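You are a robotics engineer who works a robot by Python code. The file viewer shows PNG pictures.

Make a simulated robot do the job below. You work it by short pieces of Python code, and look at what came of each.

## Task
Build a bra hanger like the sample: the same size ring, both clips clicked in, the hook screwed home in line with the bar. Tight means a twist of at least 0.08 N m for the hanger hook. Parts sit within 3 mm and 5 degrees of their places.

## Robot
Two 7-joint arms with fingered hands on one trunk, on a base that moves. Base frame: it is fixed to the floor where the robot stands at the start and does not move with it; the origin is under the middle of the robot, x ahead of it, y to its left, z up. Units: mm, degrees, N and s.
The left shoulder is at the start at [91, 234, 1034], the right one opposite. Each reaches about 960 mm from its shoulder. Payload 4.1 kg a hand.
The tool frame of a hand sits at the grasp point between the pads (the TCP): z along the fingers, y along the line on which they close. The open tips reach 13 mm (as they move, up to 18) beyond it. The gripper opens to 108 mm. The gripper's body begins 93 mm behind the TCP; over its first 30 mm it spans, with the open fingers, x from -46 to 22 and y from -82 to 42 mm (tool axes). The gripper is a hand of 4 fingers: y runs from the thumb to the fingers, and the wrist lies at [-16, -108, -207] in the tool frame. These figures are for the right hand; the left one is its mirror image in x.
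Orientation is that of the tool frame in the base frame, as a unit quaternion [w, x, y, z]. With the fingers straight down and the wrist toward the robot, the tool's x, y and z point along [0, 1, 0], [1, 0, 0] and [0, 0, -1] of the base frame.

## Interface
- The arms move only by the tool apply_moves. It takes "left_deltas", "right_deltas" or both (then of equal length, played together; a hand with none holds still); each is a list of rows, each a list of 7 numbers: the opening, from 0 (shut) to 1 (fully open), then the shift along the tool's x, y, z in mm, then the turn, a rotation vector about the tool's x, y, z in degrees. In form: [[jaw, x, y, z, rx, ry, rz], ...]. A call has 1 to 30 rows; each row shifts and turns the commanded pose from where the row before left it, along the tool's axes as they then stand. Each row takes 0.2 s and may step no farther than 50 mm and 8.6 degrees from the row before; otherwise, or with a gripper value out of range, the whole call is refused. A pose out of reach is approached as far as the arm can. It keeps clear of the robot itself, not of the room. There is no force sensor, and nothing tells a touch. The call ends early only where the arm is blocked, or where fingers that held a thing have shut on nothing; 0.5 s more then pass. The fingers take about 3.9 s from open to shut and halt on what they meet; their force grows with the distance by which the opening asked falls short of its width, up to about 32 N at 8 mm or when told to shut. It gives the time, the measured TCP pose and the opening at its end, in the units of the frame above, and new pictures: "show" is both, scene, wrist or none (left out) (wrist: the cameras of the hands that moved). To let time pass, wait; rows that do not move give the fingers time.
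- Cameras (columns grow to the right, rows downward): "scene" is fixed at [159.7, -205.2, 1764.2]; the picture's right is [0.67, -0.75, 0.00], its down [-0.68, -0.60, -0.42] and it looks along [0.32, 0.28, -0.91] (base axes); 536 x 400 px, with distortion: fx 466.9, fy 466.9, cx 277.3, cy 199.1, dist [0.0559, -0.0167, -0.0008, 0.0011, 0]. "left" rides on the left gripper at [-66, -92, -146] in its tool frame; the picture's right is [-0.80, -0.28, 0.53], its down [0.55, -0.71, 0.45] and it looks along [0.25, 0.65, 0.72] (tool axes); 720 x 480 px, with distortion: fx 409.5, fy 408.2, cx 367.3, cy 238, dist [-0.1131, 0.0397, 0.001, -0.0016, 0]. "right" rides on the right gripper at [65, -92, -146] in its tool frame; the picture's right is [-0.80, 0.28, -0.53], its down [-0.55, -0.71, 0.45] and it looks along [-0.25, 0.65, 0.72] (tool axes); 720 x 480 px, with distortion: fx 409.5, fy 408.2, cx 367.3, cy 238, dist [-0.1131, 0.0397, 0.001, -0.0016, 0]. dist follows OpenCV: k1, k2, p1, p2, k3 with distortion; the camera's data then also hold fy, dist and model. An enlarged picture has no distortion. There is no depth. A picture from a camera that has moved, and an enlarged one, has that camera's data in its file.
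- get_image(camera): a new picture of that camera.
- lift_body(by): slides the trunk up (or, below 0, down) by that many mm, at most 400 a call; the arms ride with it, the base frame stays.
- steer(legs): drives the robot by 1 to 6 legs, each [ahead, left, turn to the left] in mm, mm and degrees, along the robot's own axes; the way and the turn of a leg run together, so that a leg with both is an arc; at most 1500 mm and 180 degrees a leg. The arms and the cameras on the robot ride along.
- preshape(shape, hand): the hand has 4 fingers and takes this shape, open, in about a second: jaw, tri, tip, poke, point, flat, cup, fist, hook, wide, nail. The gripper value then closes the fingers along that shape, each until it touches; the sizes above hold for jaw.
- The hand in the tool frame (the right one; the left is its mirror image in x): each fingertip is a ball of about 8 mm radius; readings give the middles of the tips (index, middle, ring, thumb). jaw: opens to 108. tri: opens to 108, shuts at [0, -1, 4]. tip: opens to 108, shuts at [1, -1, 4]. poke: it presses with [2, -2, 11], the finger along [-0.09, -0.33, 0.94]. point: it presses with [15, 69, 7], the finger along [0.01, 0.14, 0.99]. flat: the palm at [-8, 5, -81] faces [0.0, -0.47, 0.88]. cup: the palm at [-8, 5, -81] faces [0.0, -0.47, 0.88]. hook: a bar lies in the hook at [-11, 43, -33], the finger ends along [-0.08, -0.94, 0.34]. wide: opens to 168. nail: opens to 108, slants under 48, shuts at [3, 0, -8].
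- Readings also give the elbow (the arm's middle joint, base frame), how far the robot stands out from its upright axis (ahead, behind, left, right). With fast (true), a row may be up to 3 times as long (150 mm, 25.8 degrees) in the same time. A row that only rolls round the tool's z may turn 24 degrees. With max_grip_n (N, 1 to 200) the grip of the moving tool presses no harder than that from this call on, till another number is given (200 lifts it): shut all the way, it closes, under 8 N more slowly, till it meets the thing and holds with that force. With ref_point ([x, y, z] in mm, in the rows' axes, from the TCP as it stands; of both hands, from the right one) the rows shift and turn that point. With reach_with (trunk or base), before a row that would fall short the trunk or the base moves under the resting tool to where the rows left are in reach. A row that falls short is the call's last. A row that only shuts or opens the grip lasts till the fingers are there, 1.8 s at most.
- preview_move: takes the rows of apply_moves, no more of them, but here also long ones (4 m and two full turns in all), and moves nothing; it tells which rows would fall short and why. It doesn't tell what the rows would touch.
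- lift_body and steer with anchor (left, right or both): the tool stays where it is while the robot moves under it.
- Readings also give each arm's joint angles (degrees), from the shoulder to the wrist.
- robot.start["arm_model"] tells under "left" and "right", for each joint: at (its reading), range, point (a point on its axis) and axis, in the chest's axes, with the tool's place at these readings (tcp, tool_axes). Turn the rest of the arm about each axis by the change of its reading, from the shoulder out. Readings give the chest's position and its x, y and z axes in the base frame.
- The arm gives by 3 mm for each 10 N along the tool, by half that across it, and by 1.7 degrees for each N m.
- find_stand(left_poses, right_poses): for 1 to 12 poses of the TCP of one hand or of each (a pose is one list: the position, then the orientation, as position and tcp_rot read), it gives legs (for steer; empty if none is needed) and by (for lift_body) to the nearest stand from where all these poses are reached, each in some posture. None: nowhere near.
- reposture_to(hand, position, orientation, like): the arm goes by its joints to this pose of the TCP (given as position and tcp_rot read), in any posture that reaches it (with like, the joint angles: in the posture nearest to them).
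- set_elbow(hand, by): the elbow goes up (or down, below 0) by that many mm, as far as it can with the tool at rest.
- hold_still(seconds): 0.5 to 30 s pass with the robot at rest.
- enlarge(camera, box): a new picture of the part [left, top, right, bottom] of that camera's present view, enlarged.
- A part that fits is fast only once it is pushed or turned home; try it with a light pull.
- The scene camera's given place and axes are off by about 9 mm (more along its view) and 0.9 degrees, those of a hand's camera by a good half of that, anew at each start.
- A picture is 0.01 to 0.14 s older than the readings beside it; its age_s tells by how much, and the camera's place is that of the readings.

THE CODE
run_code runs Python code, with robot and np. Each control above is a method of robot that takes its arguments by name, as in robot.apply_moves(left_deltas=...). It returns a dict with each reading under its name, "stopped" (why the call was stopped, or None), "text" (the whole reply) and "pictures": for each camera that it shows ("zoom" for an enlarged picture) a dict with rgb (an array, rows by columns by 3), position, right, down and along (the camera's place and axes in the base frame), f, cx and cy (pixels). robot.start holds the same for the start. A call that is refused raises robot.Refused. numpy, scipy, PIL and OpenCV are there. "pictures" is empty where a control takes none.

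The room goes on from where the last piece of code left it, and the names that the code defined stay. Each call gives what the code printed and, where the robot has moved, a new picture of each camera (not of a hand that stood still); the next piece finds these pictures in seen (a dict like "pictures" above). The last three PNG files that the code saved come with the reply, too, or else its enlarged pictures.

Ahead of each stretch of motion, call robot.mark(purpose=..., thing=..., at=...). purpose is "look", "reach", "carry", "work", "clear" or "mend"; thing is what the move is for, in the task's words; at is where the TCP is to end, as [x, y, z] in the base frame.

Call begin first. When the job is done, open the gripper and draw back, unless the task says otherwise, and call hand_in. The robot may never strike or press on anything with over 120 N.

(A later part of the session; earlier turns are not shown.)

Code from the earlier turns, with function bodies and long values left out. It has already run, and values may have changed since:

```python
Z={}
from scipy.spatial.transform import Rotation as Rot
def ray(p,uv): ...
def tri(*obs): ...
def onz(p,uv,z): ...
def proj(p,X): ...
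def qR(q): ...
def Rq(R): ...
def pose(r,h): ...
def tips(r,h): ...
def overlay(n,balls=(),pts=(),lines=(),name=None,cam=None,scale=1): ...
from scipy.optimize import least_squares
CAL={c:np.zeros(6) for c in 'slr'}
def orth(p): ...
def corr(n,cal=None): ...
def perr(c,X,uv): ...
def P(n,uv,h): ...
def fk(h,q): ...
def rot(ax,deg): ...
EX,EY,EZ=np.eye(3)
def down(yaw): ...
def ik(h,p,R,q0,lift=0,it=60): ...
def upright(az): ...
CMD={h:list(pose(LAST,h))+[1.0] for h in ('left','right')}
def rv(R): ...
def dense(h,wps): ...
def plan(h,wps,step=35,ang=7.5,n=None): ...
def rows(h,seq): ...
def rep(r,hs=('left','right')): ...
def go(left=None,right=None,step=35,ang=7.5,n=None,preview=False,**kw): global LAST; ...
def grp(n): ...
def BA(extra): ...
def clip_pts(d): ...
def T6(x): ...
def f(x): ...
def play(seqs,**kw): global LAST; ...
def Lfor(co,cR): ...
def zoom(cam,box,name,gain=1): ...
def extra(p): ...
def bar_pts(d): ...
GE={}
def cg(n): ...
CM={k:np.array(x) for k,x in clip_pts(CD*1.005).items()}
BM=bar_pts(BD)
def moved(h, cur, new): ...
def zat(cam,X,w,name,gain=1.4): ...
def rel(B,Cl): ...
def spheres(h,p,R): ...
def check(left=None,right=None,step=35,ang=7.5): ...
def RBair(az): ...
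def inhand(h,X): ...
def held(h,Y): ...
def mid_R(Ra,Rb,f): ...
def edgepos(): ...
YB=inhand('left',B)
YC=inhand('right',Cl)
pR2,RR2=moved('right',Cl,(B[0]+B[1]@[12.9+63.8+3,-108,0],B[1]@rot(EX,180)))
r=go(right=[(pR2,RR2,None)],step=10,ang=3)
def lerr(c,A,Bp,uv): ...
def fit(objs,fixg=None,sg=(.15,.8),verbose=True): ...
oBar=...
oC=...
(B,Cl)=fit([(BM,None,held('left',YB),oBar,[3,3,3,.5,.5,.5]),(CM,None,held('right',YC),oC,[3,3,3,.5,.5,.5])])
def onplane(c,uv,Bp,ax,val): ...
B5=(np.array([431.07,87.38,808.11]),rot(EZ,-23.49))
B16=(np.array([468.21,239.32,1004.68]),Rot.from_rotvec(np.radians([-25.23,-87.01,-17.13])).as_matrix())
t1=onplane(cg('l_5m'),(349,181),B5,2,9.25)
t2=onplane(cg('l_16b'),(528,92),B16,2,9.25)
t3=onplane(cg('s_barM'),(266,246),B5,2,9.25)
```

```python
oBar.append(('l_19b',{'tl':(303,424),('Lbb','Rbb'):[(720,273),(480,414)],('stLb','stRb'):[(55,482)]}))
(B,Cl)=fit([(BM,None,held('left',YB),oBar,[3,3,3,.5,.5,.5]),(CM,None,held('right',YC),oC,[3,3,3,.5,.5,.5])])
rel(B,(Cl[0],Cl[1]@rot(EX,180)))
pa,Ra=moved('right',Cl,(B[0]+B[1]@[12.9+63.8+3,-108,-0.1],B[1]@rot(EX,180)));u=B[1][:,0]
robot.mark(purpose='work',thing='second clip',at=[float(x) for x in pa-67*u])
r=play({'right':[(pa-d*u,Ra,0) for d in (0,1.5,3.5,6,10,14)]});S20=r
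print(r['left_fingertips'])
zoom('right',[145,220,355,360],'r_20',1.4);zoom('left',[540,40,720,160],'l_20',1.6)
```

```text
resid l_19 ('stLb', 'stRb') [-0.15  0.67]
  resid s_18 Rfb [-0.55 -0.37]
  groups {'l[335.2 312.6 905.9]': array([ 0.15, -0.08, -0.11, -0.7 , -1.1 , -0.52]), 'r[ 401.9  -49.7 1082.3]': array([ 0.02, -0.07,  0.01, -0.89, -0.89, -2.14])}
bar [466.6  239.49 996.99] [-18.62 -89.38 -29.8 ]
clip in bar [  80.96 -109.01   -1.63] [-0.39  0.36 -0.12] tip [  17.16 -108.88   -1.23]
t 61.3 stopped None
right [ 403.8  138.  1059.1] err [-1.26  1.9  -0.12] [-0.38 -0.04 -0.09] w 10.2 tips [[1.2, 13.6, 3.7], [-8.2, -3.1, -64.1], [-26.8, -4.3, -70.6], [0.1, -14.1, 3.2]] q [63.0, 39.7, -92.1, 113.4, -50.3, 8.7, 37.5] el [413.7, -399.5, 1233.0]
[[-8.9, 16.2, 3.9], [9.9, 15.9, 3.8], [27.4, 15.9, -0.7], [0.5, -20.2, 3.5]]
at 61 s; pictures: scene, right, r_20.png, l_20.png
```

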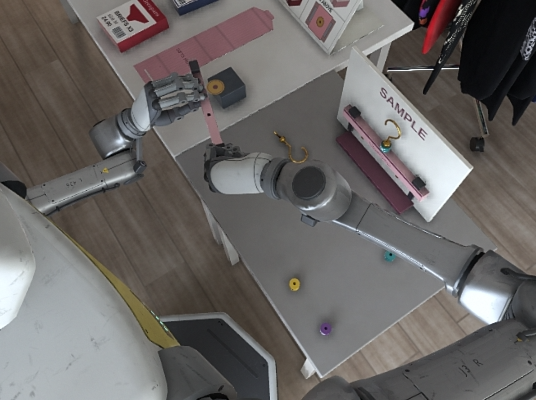

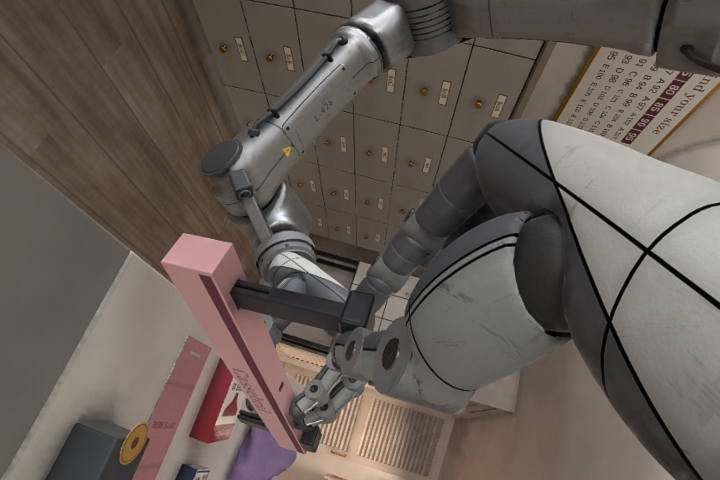

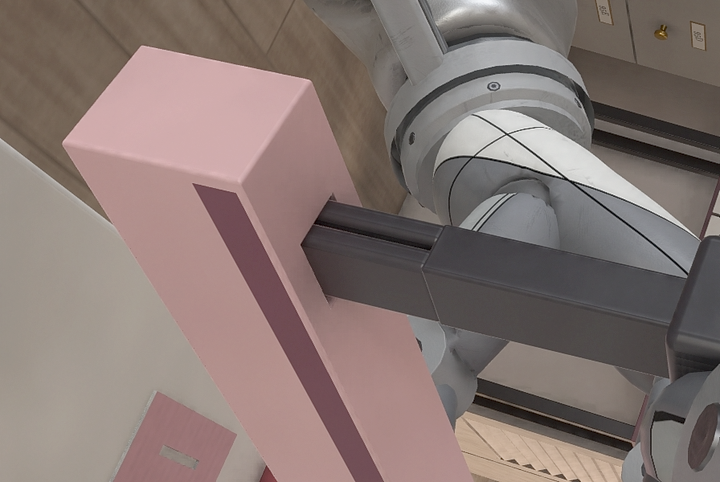

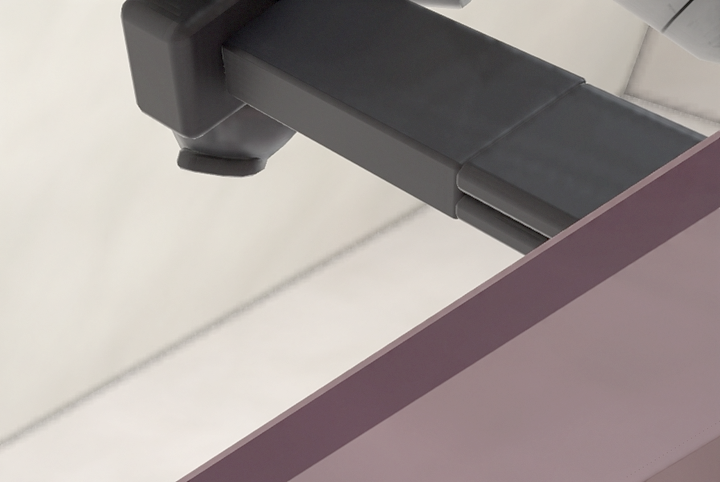

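```python
pa=CMD['right'][0]+B[1]@[0,0.2,0.2]
r=play({'right':[(pa-d*u,Ra,0) for d in (5,13,22,31,39,45,49,52,55)]});S21=r
print(r['left_fingertips'],r['left_position'])
zoom('right',[190,210,460,390],'r_21',1.4);zoom('left',[540,40,720,160],'l_21',1.6)
```

```text
t 63.6 stopped None
right [ 408.2  141.3 1005.1] err [-0.29 -1.07  0.41] [-0.38 -0.04 -0.09] w 10.2 tips [[1.2, 13.6, 3.7], [-8.2, -3.1, -64.1], [-26.8, -4.3, -70.6], [0.1, -14.1, 3.2]] q [54.9, 36.4, -90.0, 106.8, -51.0, 12.1, 30.8] el [393.6, -393.6, 1179.4]
[[-9.2, 14.8, 4.1], [9.9, 15.9, 3.8], [26.3, 15.3, 0.6], [0.5, -20.2, 3.5]] [486.7, 283.1, 1005.4]
at 64 s; pictures: scene, right, r_21.png, l_21.png
```

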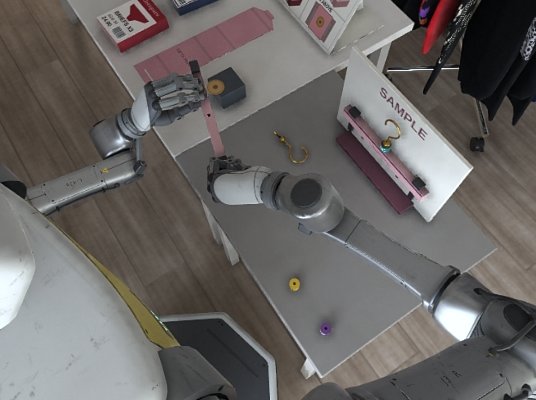

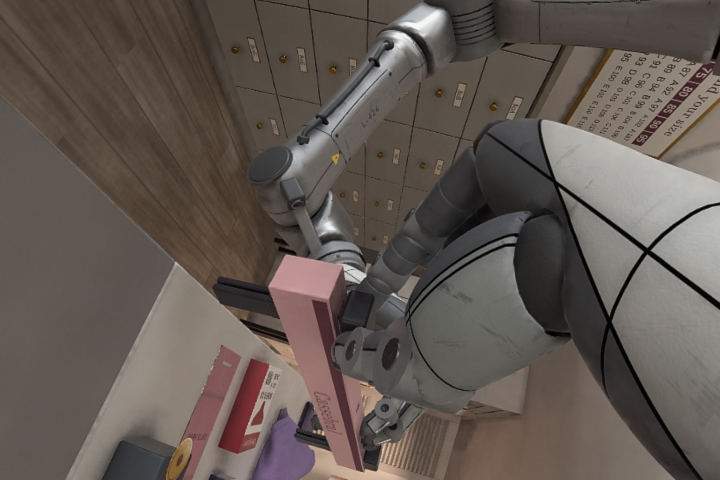

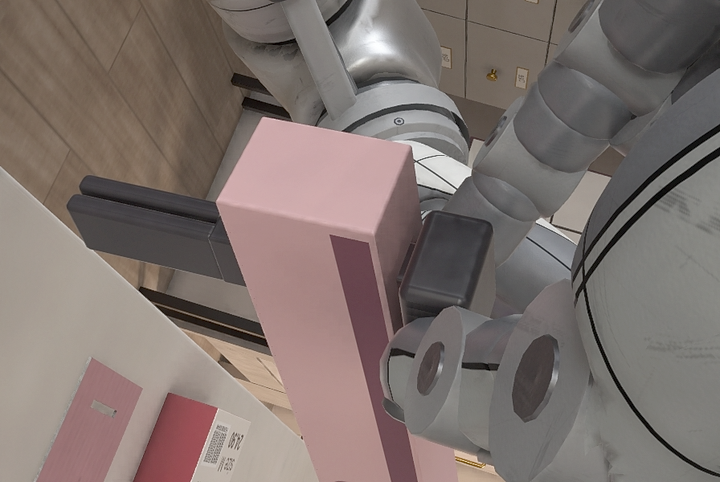

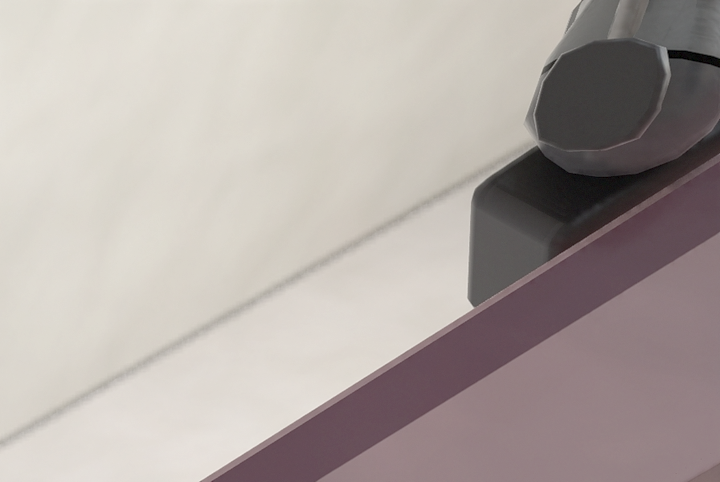

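```python
B19=B
oBar=[('r_21',dict(Rbb=(215,201),Rfb=(263,116),Rft=(412,145),Rbt=(374,235),BstRt=(368,241),BstRb=(329,235))),
('l_21',{('stLt','stRt'):[(214,482),(720,161)],('stLb','stRb'):[(318,482),(720,231)]})]
oC=[('r_21',dict(snt=(207,239),sft=(222,281),tnt=(65,205),tnb=(83,175),tft=(88,248),hnr=(407,292),hnl=(470,308),hnrb=(430,208),hnlb=(493,222)))]
(B,Cl)=fit([(BM,None,B19,oBar,[2,.5,.5,.5,.5,2]),(CM,None,(B19[0]+B19[1]@[11,-108,0],B19[1]@rot(EX,180)),oC,[3,.4,.4,.5,.5,1])])
rel(B,(Cl[0],Cl[1]@rot(EX,180)));print(rv(B19[1].T@B[1]))
```

```text
resid r_21 snt [ 0.48 -0.12]
  resid r_21 sft [0.58 0.03]
  resid r_21 hnr [-1.5   0.07]
  resid r_21 hnlb [ 0.58 -0.05]
  groups {'l[335.3 313.  905.6]': array([ 0.07, -0.05, -0.07, -0.55, -0.93,  0.1 ]), 'r[ 406.3  -40.9 1013.9]': array([ 0.06, -0.05,  0.02, -0.75, -0.28, -1.19])}
bar [467.03 239.91 994.94] [-18.24 -89.4  -30.61]
clip in bar [  14.79 -108.11   -0.23] [ 0.22 -0.52  0.96] tip [ -49.   -109.18   -0.82]
[-0.28  0.09 -0.74]
at 64 s; pictures: none, as the robot has not moved
```

```python
wv=B[1][:,2];u=B[1][:,0]
pa,Ra,_=CMD['right']
r=play({'right':[(pa-d*u,rot(wv,-0.45*d)@Ra,0) for d in (2,4)]});S22=r
print(r['left_fingertips'],r['left_position'])
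zoom('right',[190,210,460,390],'r_22',1.4);zoom('left',[540,40,720,160],'l_22',1.6)
```

```text
t 64.5 stopped None
right [409.3 141.8 998.6] err [ 0.54 -1.06 -2.13] [-0.35 -0.11  0.03] w 10.2 tips [[1.2, 13.6, 3.7], [-8.2, -3.1, -64.1], [-26.8, -4.3, -70.6], [0.1, -14.1, 3.2]] q [51.8, 36.1, -87.8, 106.0, -51.4, 13.3, 27.6] el [380.1, -395.3, 1162.9]
[[-10.0, 15.5, 4.4], [9.9, 15.9, 3.8], [25.6, 16.9, 0.4], [0.5, -20.2, 3.5]] [486.8, 283.2, 1005.4]
at 65 s; pictures: scene, right, r_22.png, l_22.png
```

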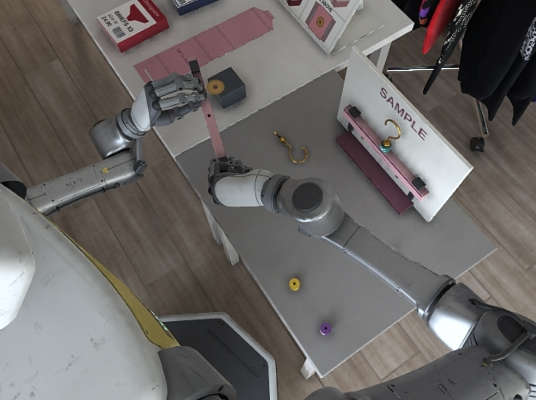

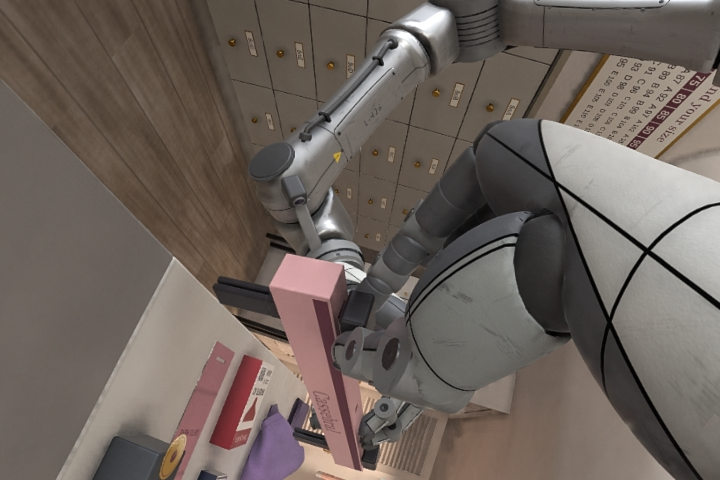

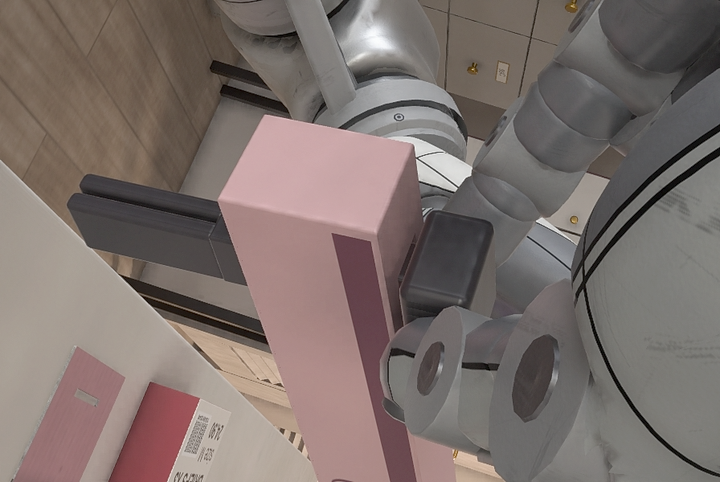

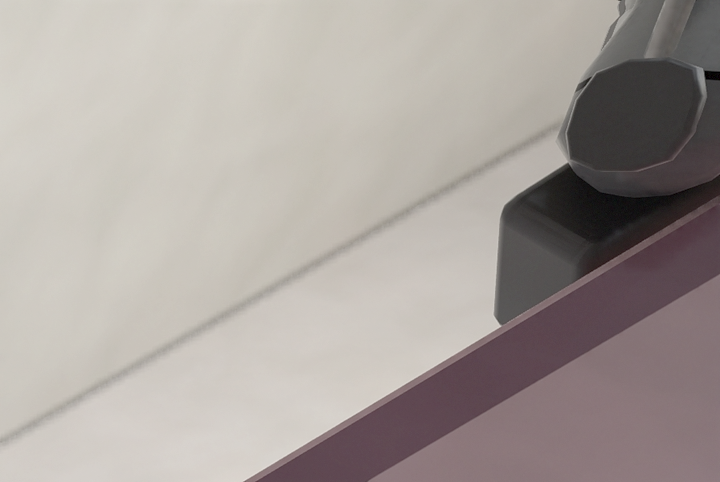

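```python
pa,Ra,_=CMD['right']
robot.mark(purpose='work',thing='second clip',at=[float(x) for x in B[0]+B[1]@[5,-121,0]])
r=play({'right':[(pa,Ra,0.3)]})
r=go(right=[(pa+B[1]@[2,-14,0],Ra,0.56)],n=5);S23=r
print(r['left_fingertips'],r['left_position'])
X=B[0]+B[1]@[0,-115,0]
zat('right',X,240,'r_23');zoom('left',[480,40,720,260],'l_23',1.6);zat('scene',B[0]+B[1]@[12,-60,0],120,'s_23',1.2)
```

```text
t 66.2 stopped None
right [409.8 142.  998.7] err [ 1.04 -0.86 -2.03] [-0.35 -0.11  0.03] w 34.6 tips [[-0.2, 23.7, 4.1], [-9.5, -5.4, -52.3], [-26.5, -8.0, -60.2], [-2.2, -24.6, 2.5]] q [51.8, 36.1, -87.9, 105.9, -51.4, 13.3, 27.6] el [382.6, -395.7, 1164.2]
t 67.5 stopped None
right [ 401.8  130.1 1001.2] err [ 0.33 -0.64  0.44] [-0.43 -0.16 -0.02] w 57.7 tips [[-0.1, 37.6, 3.7], [-8.6, -4.9, -50.8], [-26.5, -8.0, -60.2], [-3.8, -38.2, 3.3]] q [51.1, 38.0, -88.0, 108.0, -51.9, 13.0, 27.4] el [374.8, -406.9, 1162.4]
[[-10.0, 15.5, 4.4], [9.9, 15.9, 3.8], [26.3, 15.1, -0.2], [0.5, -20.2, 3.5]] [486.7, 283.0, 1005.6]
at 68 s; pictures: scene, right, r_23.png, l_23.png, s_23.png
```

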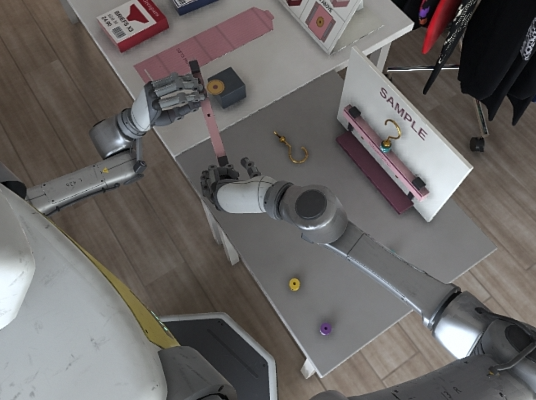

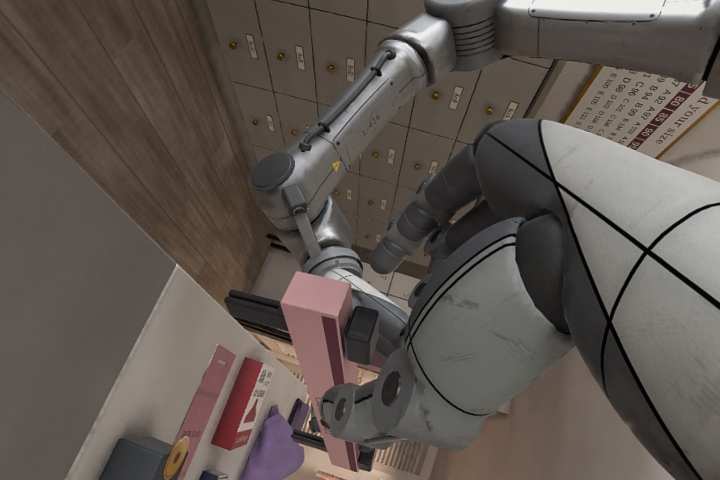

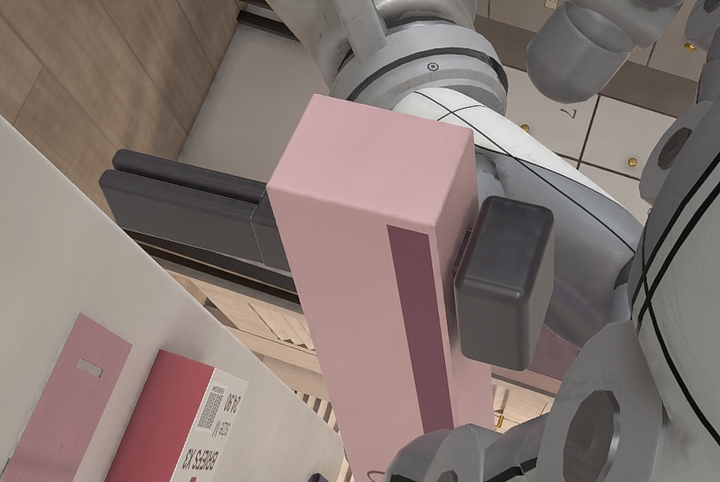

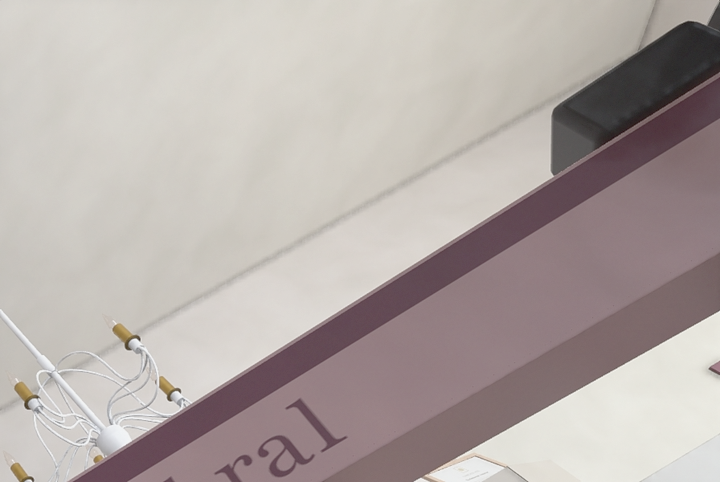

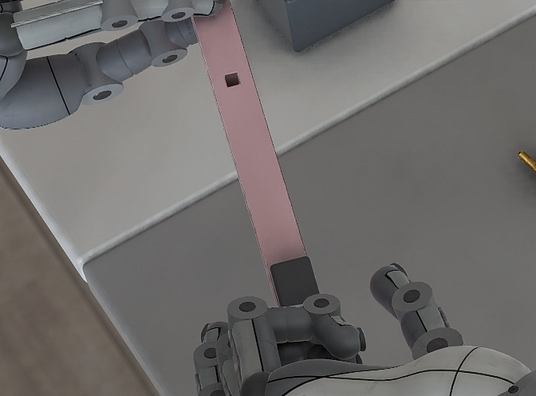

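```python
oBar=[('r_23',dict(Rbb=(264,187),Rfb=(314,93),Rft=(474,128),Rbt=(435,226),BstRt=(429,234),BstRb=(386,224))),
('l_23',{'tl':(348,436),('stLt','stRt'):[(70,482),(720,78)],('stLb','stRb'):[(143,482),(720,117)],('Lbb','Rbb'):[(720,313),(433,482)]}),('s_23',dict(hc=(232,79.5)))]
oC=[('r_23',dict(snt=(250,219),sft=(265,264),tnt=(97,182),tnb=(115,148),tft=(121,228),hnl=(527,302),hnrb=(487,194),hnlb=(555,209),hfl=(532,372),hfr=(462,356)))]
(B,Cl)=fit([(BM,None,B,oBar,[3,1,1,1,1,3]),(CM,None,(B[0]+B[1]@[11,-108,0],B[1]@rot(EX,180)),oC,[5,1,1,1,1,3])])
rel(B,(Cl[0],Cl[1]@rot(EX,180)));print(rv(B19[1].T@B[1]))
t=tips(S23,'right');it=perr(cg('r_23'),t[0],(571,59));th=perr(cg('s_23'),t[3],(391,285));print('tip residuals',it,th)
print('tips in bar',[B[1].T@(x-B[0]) for x in t], 'cam shift world',Z['r_23']['_R']@GE[grp('r_23')][3:])
Rs=B[1]@np.array([[0,0,1],[1,0,0],[0,1,0.]]).T@rot(EX,11.3)
print(B[1].T@Rs)
pr,Rr,_=CMD['right'];bias=pose(S23,'right')[0]-pr
ps=B[0]+B[1]@[6.7,-119.7,0]-Rs@[-0.8,-0.4,3.3]
wr=[((pr+ps)/2+B[1]@[0,-6,0],mid_R(Rr,Rs,.5),None),(ps+B[1]@[0,-1,0],Rs,None)]
for p,R,j in plan('right',wr)[::2]: print([B[1].T@(p+R@np.array(x)-B[0]) for x in S23['right_fingertips'][::3]+[[-10,2,-33]]])
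check(None,wr);go(right=wr,preview=True)
```

```text
resid l_23 tl [0.17 0.62]
  resid l_23 ('stLt', 'stRt') [ 0.5  -0.28]
  resid l_23 ('stLb', 'stRb') [-1.18  0.12]
  resid l_23 ('Lbb', 'Rbb') [ 0.13 -1.01]
  resid r_23 tnb [0.54 0.  ]
  groups {'l[334.2 311.4 906.4]': array([ 0.05, -0.12, -0.1 , -0.97, -0.35,  0.77]), 'r[ 399.6  -53.9 1007.1]': array([ 0.01, -0.12,  0.06, -1.75,  0.15, -0.01])}
bar [466.48 239.63 995.83] [-18.17 -89.4  -30.85]
clip in bar [  14.62 -108.43   -0.27] [ 0.64  0.07 -0.79] tip [ -49.17 -107.56   -0.19]
[-0.39  0.11 -0.93]
tip residuals [0.58 0.01] [-0.44  0.32]
tips in bar [array([  21.85, -122.54,   36.33]), array([  59.33, -161.97,   -7.13]), array([  79.37, -159.49,  -10.43]), array([  24.27, -119.74,  -39.47])] cam shift world [ 0.66 -0.03 -1.62]
[[-0.    0.98 -0.2 ]
 [ 0.    0.2   0.98]
 [ 1.   -0.    0.  ]]
[array([  23.49, -122.02,   36.94]), array([  20.31, -121.5 ,  -38.88]), array([  48.87, -147.74,   -0.57])]
[array([  27.76, -121.36,   36.17]), array([  12.86, -125.59,  -38.13]), array([  46.31, -150.36,   -2.91])]
[array([  32.95, -120.2 ,   33.64]), array([   3.49, -129.7 ,  -35.65]), array([  42.43, -153.15,   -5.56])]
[array([  38.38, -118.76,   28.41]), array([  -7.01, -133.04,  -30.7 ]), array([  37.07, -155.83,   -8.14])]
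[array([  42.55, -117.29,   20.85]), array([ -16.54, -134.44,  -23.58]), array([  30.86, -157.65,   -9.92])]
[array([  44.47, -115.56,   13.01]), array([ -23.51, -133.29,  -15.69]), array([  24.9 , -157.8 ,  -10.34])]
[array([  44.65, -114.06,    6.29]), array([ -27.8 , -130.89,   -8.77]), array([  20.05, -157.  ,   -9.94])]
[array([  43.88, -112.86,    0.7 ]), array([ -30.37, -128.11,   -3.  ]), array([  16.17, -155.83,   -9.2 ])]
hands, marginL,R, boardL,R, tableL,R
[[149 149 149 149 149 149 148 148 148 147 146 146 145 144 144]
 [ 50  50  50  50  50  51  51  51  51  51  51  51  51  50  50]
 [ 37  38  39  40  42  44  45  46  44  41  39  37  35  33  32]
 [307 307 307 307 307 307 307 307 307 307 307 307 307 307 307]
 [241 238 237 237 240 245 252 262 274 287 300 312 319 317 315]
 [ 51  51  51  51  51  51  51  51  51  51  51  51  51  51  51]
 [173 163 151 139 126 113 101  91  83  77  68  58  50  43  38]]
15 every row is in reach
right fingertips at the last pose, as now bent (base frame): [[404.0, 139.0, 1023.0], [382.0, 85.0, 983.0], [393.0, 68.0, 981.0], [405.0, 133.0, 947.0]]
at 68 s; pictures: scene
```

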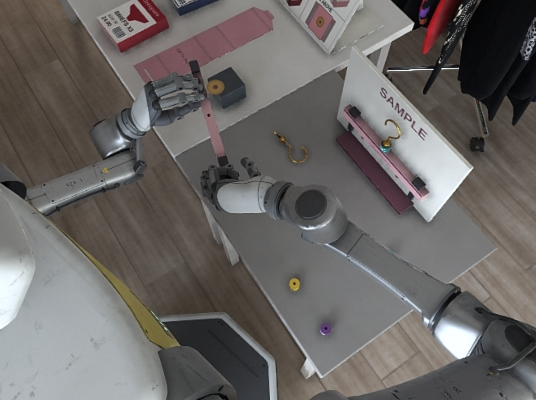

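```python
vv=B[1][:,1];az=np.degrees(np.arctan2(vv[1],vv[0]))-90;print(az)
RBa=RBair(az);BCa=B[0]+[0,0,6]
pL2,RL2=moved('left',B,(BCa,RBa));D=RBa@B[1].T
def carry(p,R,f):
    Df=mid_R(np.eye(3),D,f);return B[0]+f*(BCa-B[0])+Df@(p-B[0]),Df@R,None
wr=[carry(*wr[0][:2],.5),carry(*wr[1][:2],1)];wl=[(pL2,RL2,None)]
YB=inhand('left',B)
r=go(left=wl,right=wr);S24=r
X=BCa+RBa@[5,-120,0]
zat('right',X,300,'r_24');zoom('left',[480,20,720,260],'l_24',1.6);zat('scene',BCa+RBa@[12,-70,0],130,'s_24',1.2)
```

```text
-31.202485289912566
t 70.8 stopped None
left [ 486.3  283.  1004.5] err [-1.11  0.65 -0.49] [-0.23 -0.14  0.02] w 16.0 tips [[-10.0, 15.5, 4.4], [8.4, 16.6, 4.1], [26.5, 17.5, 0.2], [0.5, -20.2, 3.5]] q [-15.1, 24.6, -14.7, 93.8, 1.7, 56.9, 23.0] el [-4.6, 390.4, 996.9]
right [ 400.8  134.3 1009. ] err [-0.83  0.19 -0.57] [-0.29 -0.15 -0.18] w 57.7 tips [[-0.1, 37.6, 3.7], [-8.6, -4.9, -50.8], [-26.5, -8.0, -60.2], [-3.8, -38.2, 3.3]] q [-6.8, 10.6, -52.6, 101.5, -13.3, 27.5, 16.0] el [40.6, -284.4, 967.2]
at 71 s; pictures: scene, right, left, r_24.png, l_24.png, s_24.png
```

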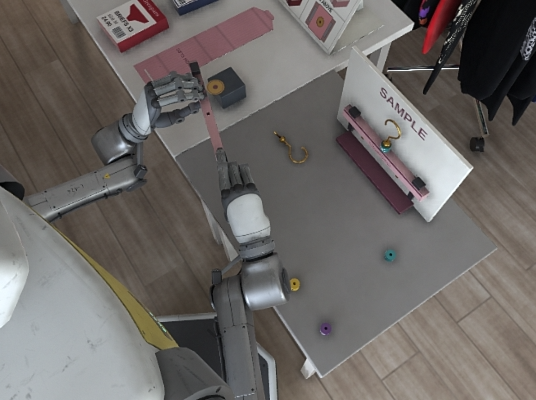

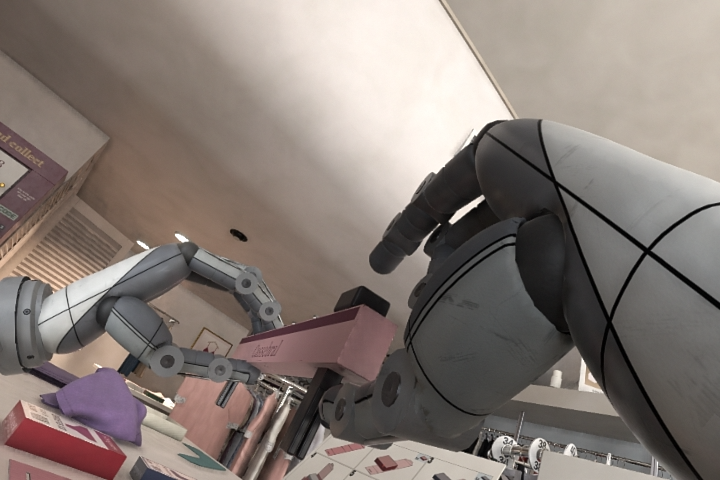

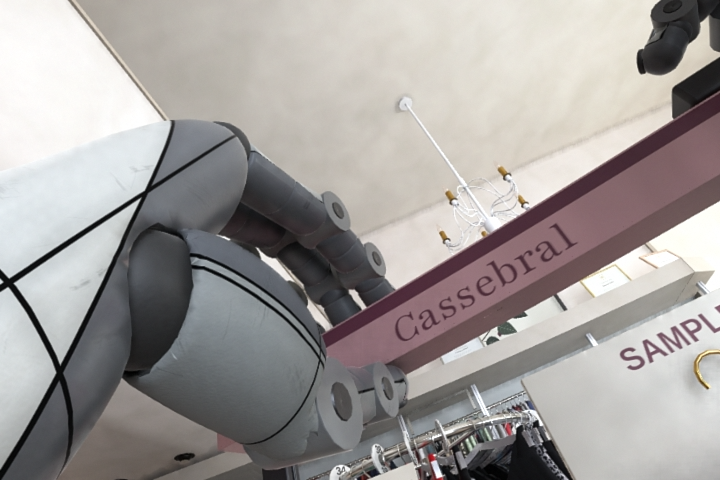

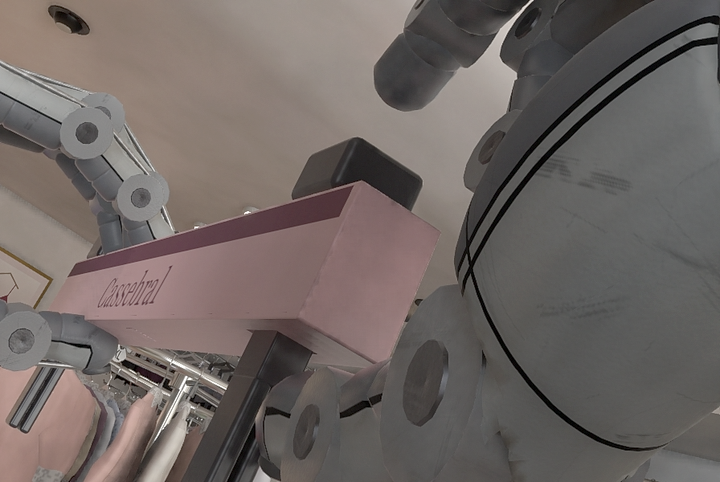

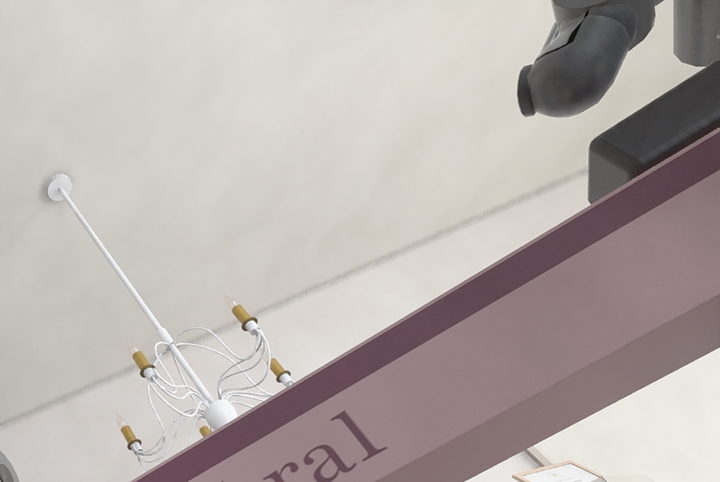

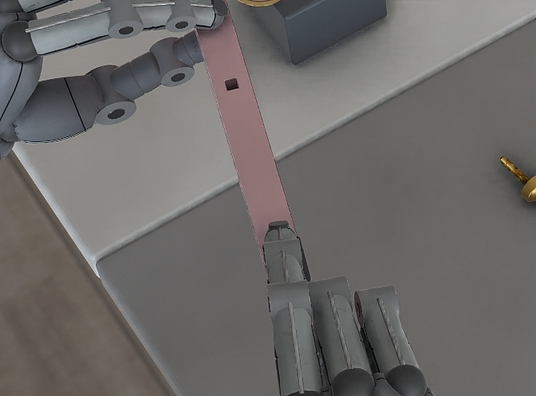

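```python
oBar=[('r_24',dict(Rfb=(299,319),Rft=(361,180),Rbt=(441,233),stRt=(353,185),stRb=(339,218),stLt=(76,263),stLb=(68,277))),
('l_24',{'tl':(388,447),('stLt','stRt'):[(138,482),(720,133)],('stLb','stRb'):[(206,482),(720,170)],('Lbb','Rbb'):[(720,353),(467,482)]}),('s_24',dict(hc=(231,84.5)))]
(B,)=fit([(BM,None,held('left',YB),oBar,[5,2,2,2,2,5])])
print('bar vs planned',RBa.T@(B[0]-BCa),rv(RBa.T@B[1]))
it=tri((cg('r_24'),(408,77)),(cg('l_24'),(568,78)));t=tips(S24,'right')
print(it[1],[B[1].T@(x-B[0]) for x in (it[0],t[0],t[3])],onplane(cg('r_24'),(305,420),B,2,0))
print([B[1].T@(x-B[0]) for x in tips(S24,'left')])
zoom('right',[140,230,350,410],'r_24g',1.4)
```

```text
resid r_24 Rfb [-0.5  -0.07]
  resid l_24 tl [0.17 0.68]
  resid l_24 ('stLb', 'stRb') [-1.58  0.24]
  groups {'l[328.1 299.8 913.1]': array([ 0.13, -0.11,  0.16, -1.12, -0.43, -0.1 ]), 'r[260.4  30.8 948. ]': array([-0.29, -0.08, -0.04, -0.34,  0.1 , -0.71])}
bar vs planned [-1.44 -1.07  0.68] [-0.27 -0.49 -2.14]
[0.0, 0.0] [array([  47.91, -108.67,   -0.2 ]), array([  48.88, -110.2 ,    0.05]), array([ -24.71, -128.42,   -3.41])] [ -25.61 -132.95    0.  ]
[array([18.22, 39.24,  0.41]), array([18.54, 57.66,  0.88]), array([18.71, 75.75,  4.95]), array([-17.88,  48.21,   1.7 ])]
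at 71 s; pictures: r_24g.png
```

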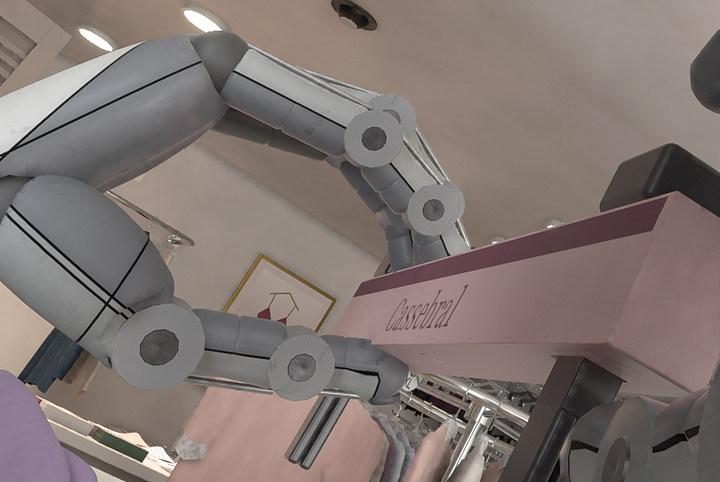

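```python
pr,Rr,_=CMD['right'];pn=pr+B[1]@[-5.1,0,1.3]
r=play({'right':[((pr+pn)/2,Rr,0.52),(pn,Rr,0.48),(pn,Rr,0.48),(pn,Rr,0),(pn,Rr,0),(pn,Rr,0)]},max_grip_n=18);S25=r
print(r['left_fingertips'])
zoom('right',[250,240,460,420],'r_25',1.5);zoom('left',[480,20,720,260],'l_25',1.6);zoom('left',[600,50,720,130],'l_25z',1.8)
```

```text
t 73.8 stopped None
right [ 400.2  135.2 1003.7] err [-0.46  0.28 -0.76] [-0.22 -0.22  0.08] w 33.0 tips [[0.4, 25.0, 3.9], [-9.4, -2.8, -62.1], [-26.8, -6.0, -70.0], [-2.6, -25.1, 2.7]] q [-6.7, 10.4, -52.8, 100.4, -13.2, 28.5, 15.6] el [41.7, -284.1, 966.6]
[[-10.0, 15.5, 4.4], [8.3, 16.6, 4.3], [26.5, 17.5, 0.2], [0.5, -20.2, 3.5]]
at 74 s; pictures: scene, right, left, r_25.png, l_25.png, l_25z.png
```

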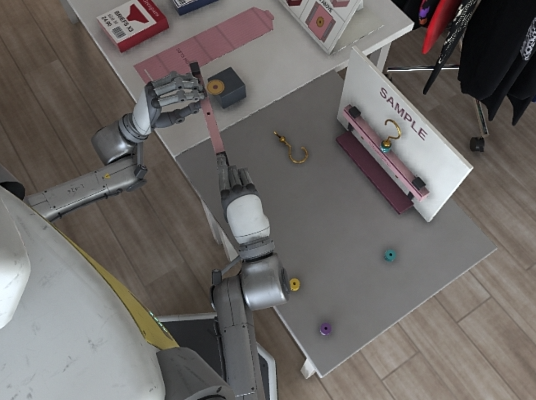

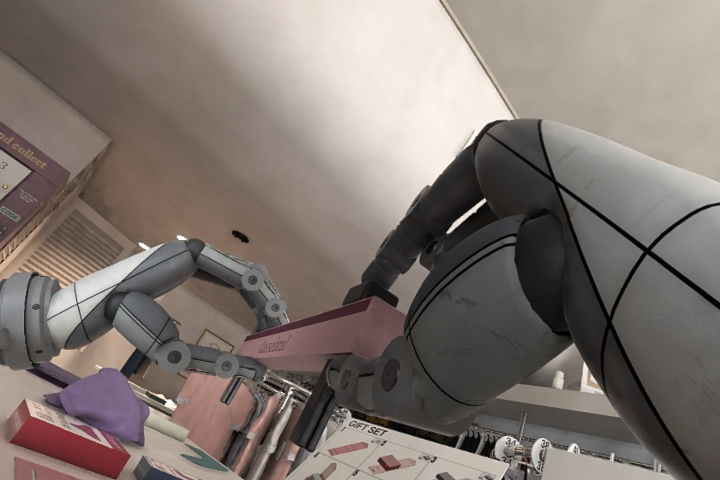

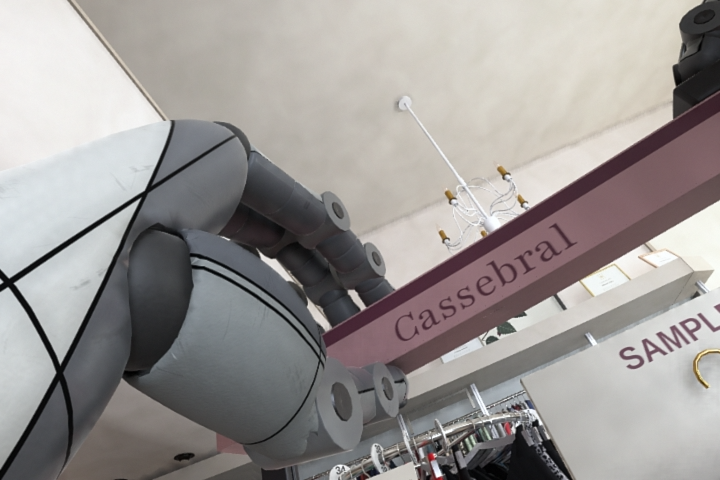

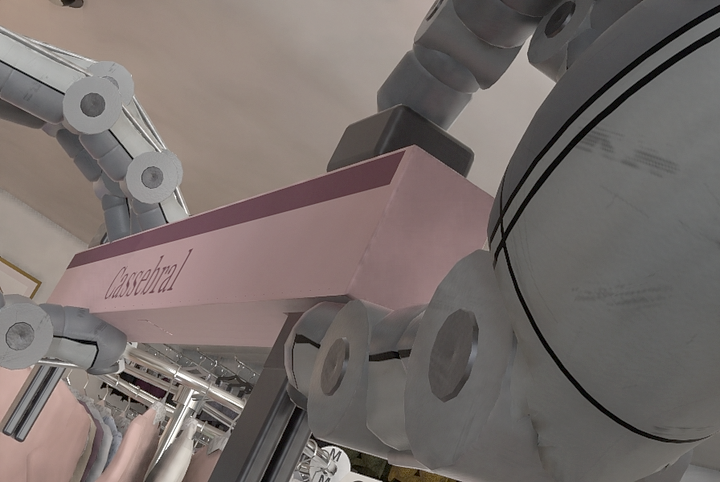

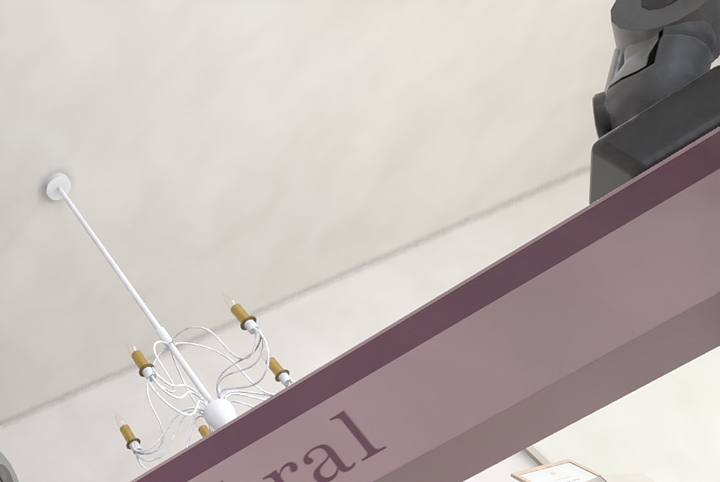

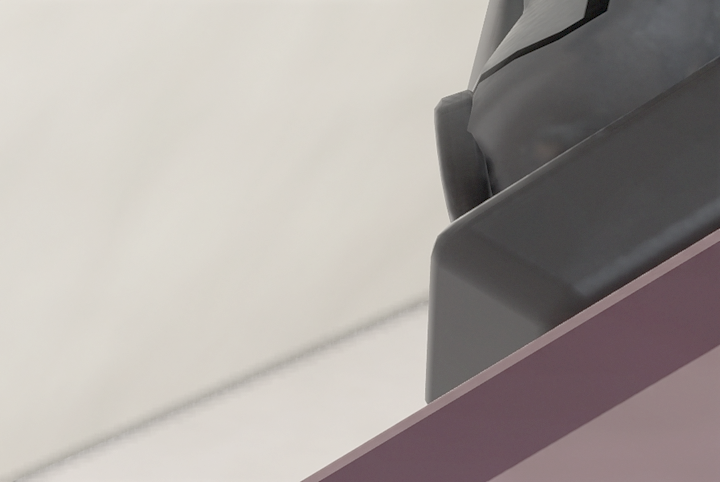

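```python
zoom('right',[280,268,445,378],'r_25a',1.7);zoom('right',[245,345,410,455],'r_25b',1.9);zoom('left',[600,50,720,130],'l_25y',1.8)
```

```text
at 74 s; pictures: r_25a.png, r_25b.png, l_25y.png
```

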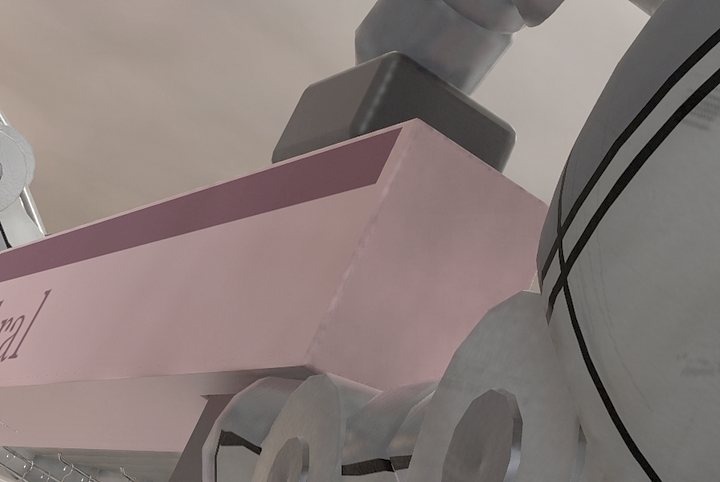

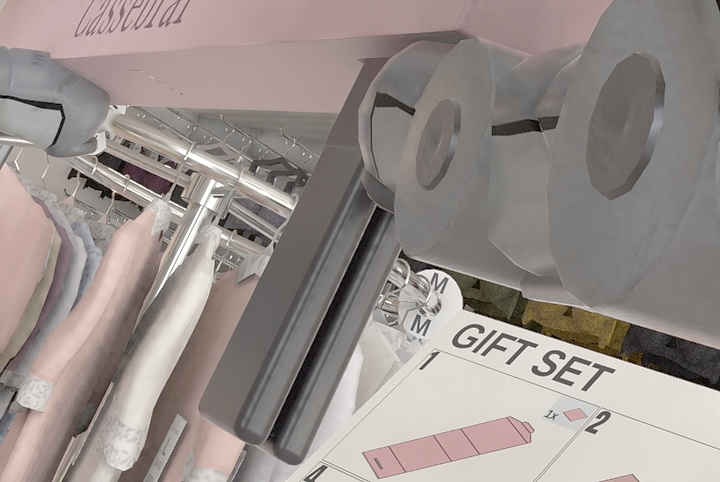

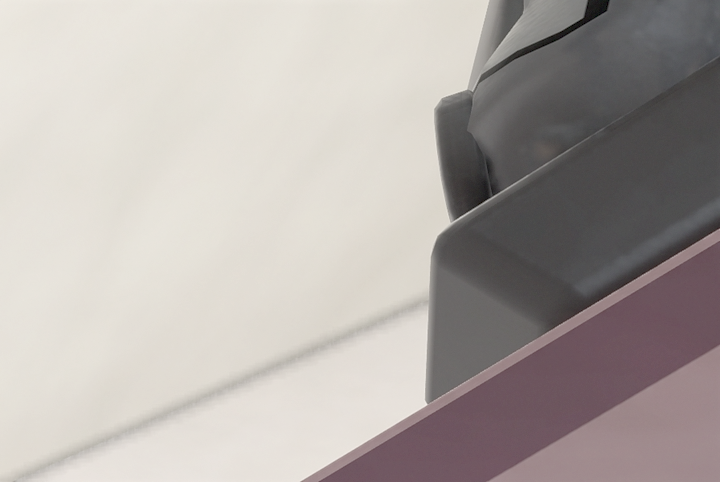

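```python
CM['hflb']=CM['hfl']*[1,1,-1];CM['hfrb']=CM['hfr']*[1,1,-1]
oBar=[('r_25a',dict(Rfb=(304,364),Rft=(416,117),stRt=(403,126),stRb=(376,182))),('r_25',dict(stLt=(76,253),stLb=(68,268))),
('l_25',{'tl':(387,447),('stLt','stRt'):[(138,482),(720,133)],('stLb','stRb'):[(720,170)],('Lbb','Rbb'):[(720,353),(467,482)]}),('l_25z',{('stLt','stRt'):[(720,238),(322,482)],('stLb','stRb'):[(720,342),(490,482)]})]
oC=[('r_25a',dict(hnlb=(396,48),hnl=(519,129),hflb=(305,86))),('r_25b',dict(tnb=(238,443),tnt=(301,470),tfb=(195,414))),('l_25z',{('hflb','hnlb'):[(720,53),(450,221)],('hflb','hfl'):[(428,260),(423,395)]})]
(B,Cl)=fit([(BM,None,B,oBar,[3,1,1,1,1,3]),(CM,None,(B[0]+B[1]@[13,-108,0],B[1]@rot(EX,180)),oC,[5,1,1,1,1,3])])
rel(B,(Cl[0],Cl[1]@rot(EX,180)))
oC=[('r_24',dict(hnlb=(356,135),hnl=(424,178),hflb=(309,155))),('l_24',{('hflb','hnlb'):[(720,61),(595,138)],('hflb','hfl'):[(588,150),(586,195)]})]
oBar=[('r_24',dict(Rfb=(299,319),Rft=(361,180),Rbt=(441,233),stRt=(353,185),stRb=(339,218),stLt=(76,263),stLb=(68,277))),
('l_24',{'tl':(388,447),('stLt','stRt'):[(138,482),(720,133)],('stLb','stRb'):[(720,170)],('Lbb','Rbb'):[(720,353),(467,482)]})]
(B_,Cl_)=fit([(BM,None,B,oBar,[3,1,1,1,1,3]),(CM,None,(B[0]+B[1]@[13,-108,0],B[1]@rot(EX,180)),oC,[5,1,1,1,1,3])])
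print('before squeeze');rel(B_,(Cl_[0],Cl_[1]@rot(EX,180)))
```

```text
resid l_25 ('stLt', 'stRt') [-0.5  -0.22]
  resid l_25 ('Lbb', 'Rbb') [-0.48  0.01]
  groups {'l[328.3 299.8 913.1]': array([ 0.13, -0.14,  0.09, -0.59, -0.53,  0.45]), 'r[261.5  32.3 943.3]': array([-0.22, -0.08, -0.03, -0.84,  0.01, -1.5 ])}
bar [ 465.74  238.55 1000.66] [-22.9  -87.92 -26.04]
clip in bar [  12.8  -107.1    -0.01] [0.11 0.04 0.45] tip [ -51.   -107.6     0.03]
  resid r_24 Rfb [-0.61 -0.14]
  groups {'l[328.1 299.8 913.1]': array([ 0.12, -0.11,  0.04, -0.81, -0.31, -0.04]), 'r[260.4  30.8 948. ]': array([-0.23,  0.05,  0.03,  0.32,  0.39, -0.58])}
before squeeze
bar [ 465.83  238.16 1000.96] [-23.02 -88.21 -26.47]
clip in bar [  14.02 -107.23   -0.46] [ 0.09 -0.66  1.13] tip [ -49.76 -108.49   -1.2 ]
at 74 s; pictures: none, as the robot has not moved
```

```python
pr,Rr,_=CMD['right']
t=tips(S25,'right');print([B[1].T@(x-B[0]) for x in t])
off=pose(S25,'right')[0]-pr
pt=B[0]+B[1]@[-63,-108.5,0]-Rr@[-5.6,-51.5,2.4]-off
r=play({'right':[(pr,Rr,0.6)]})
r=go(right=[(pr+B[1]@[-14,0,1],Rr,0.82),(pt+B[1]@[-1,-13,0],Rr,0.82),(pt,Rr,0.82)],n=8);S26=r
t=tips(S26,'right');print([B[1].T@(x-B[0]) for x in t])
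zoom('right',[240,210,460,480],'r_26',1.6);zoom('left',[600,50,720,130],'l_26z',1.8)
```

```text
[array([  30.71, -112.6 ,    3.15]), array([  19.01, -183.22,   -6.86]), array([  17.87, -191.62,  -24.29]), array([ -17.73, -125.34,   -0.28])]
t 75.7 stopped None
right [ 400.2  135.  1003.5] err [-0.46  0.08 -0.96] [-0.32 -0.01  0.22] w 68.3 tips [[0.5, 39.6, 3.8], [-9.3, -4.1, -51.1], [-27.1, -8.2, -60.1], [-3.9, -39.8, 2.2]] q [-6.7, 10.5, -52.8, 100.5, -13.2, 28.2, 15.7] el [43.0, -283.0, 967.4]
t 77.8 stopped None
right [408.1 150.7 984.5] err [-2.1  -6.33 -1.15] [ 0.31 -0.4  -0.27] w 92.9 tips [[-0.3, 51.3, 4.9], [-10.1, -4.9, -55.0], [-27.1, -8.2, -60.1], [-6.0, -53.3, 3.4]] q [-6.0, 7.7, -52.8, 94.9, -12.1, 31.8, 13.5] el [47.3, -266.3, 964.1]
[array([ 36.43, -89.34,   3.7 ]), array([  -5.01, -160.26,   -6.06]), array([  -6.98, -166.04,  -23.04]), array([ -65.19, -114.04,   -2.56])]
at 78 s; pictures: scene, right, left, r_26.png, l_26z.png
```

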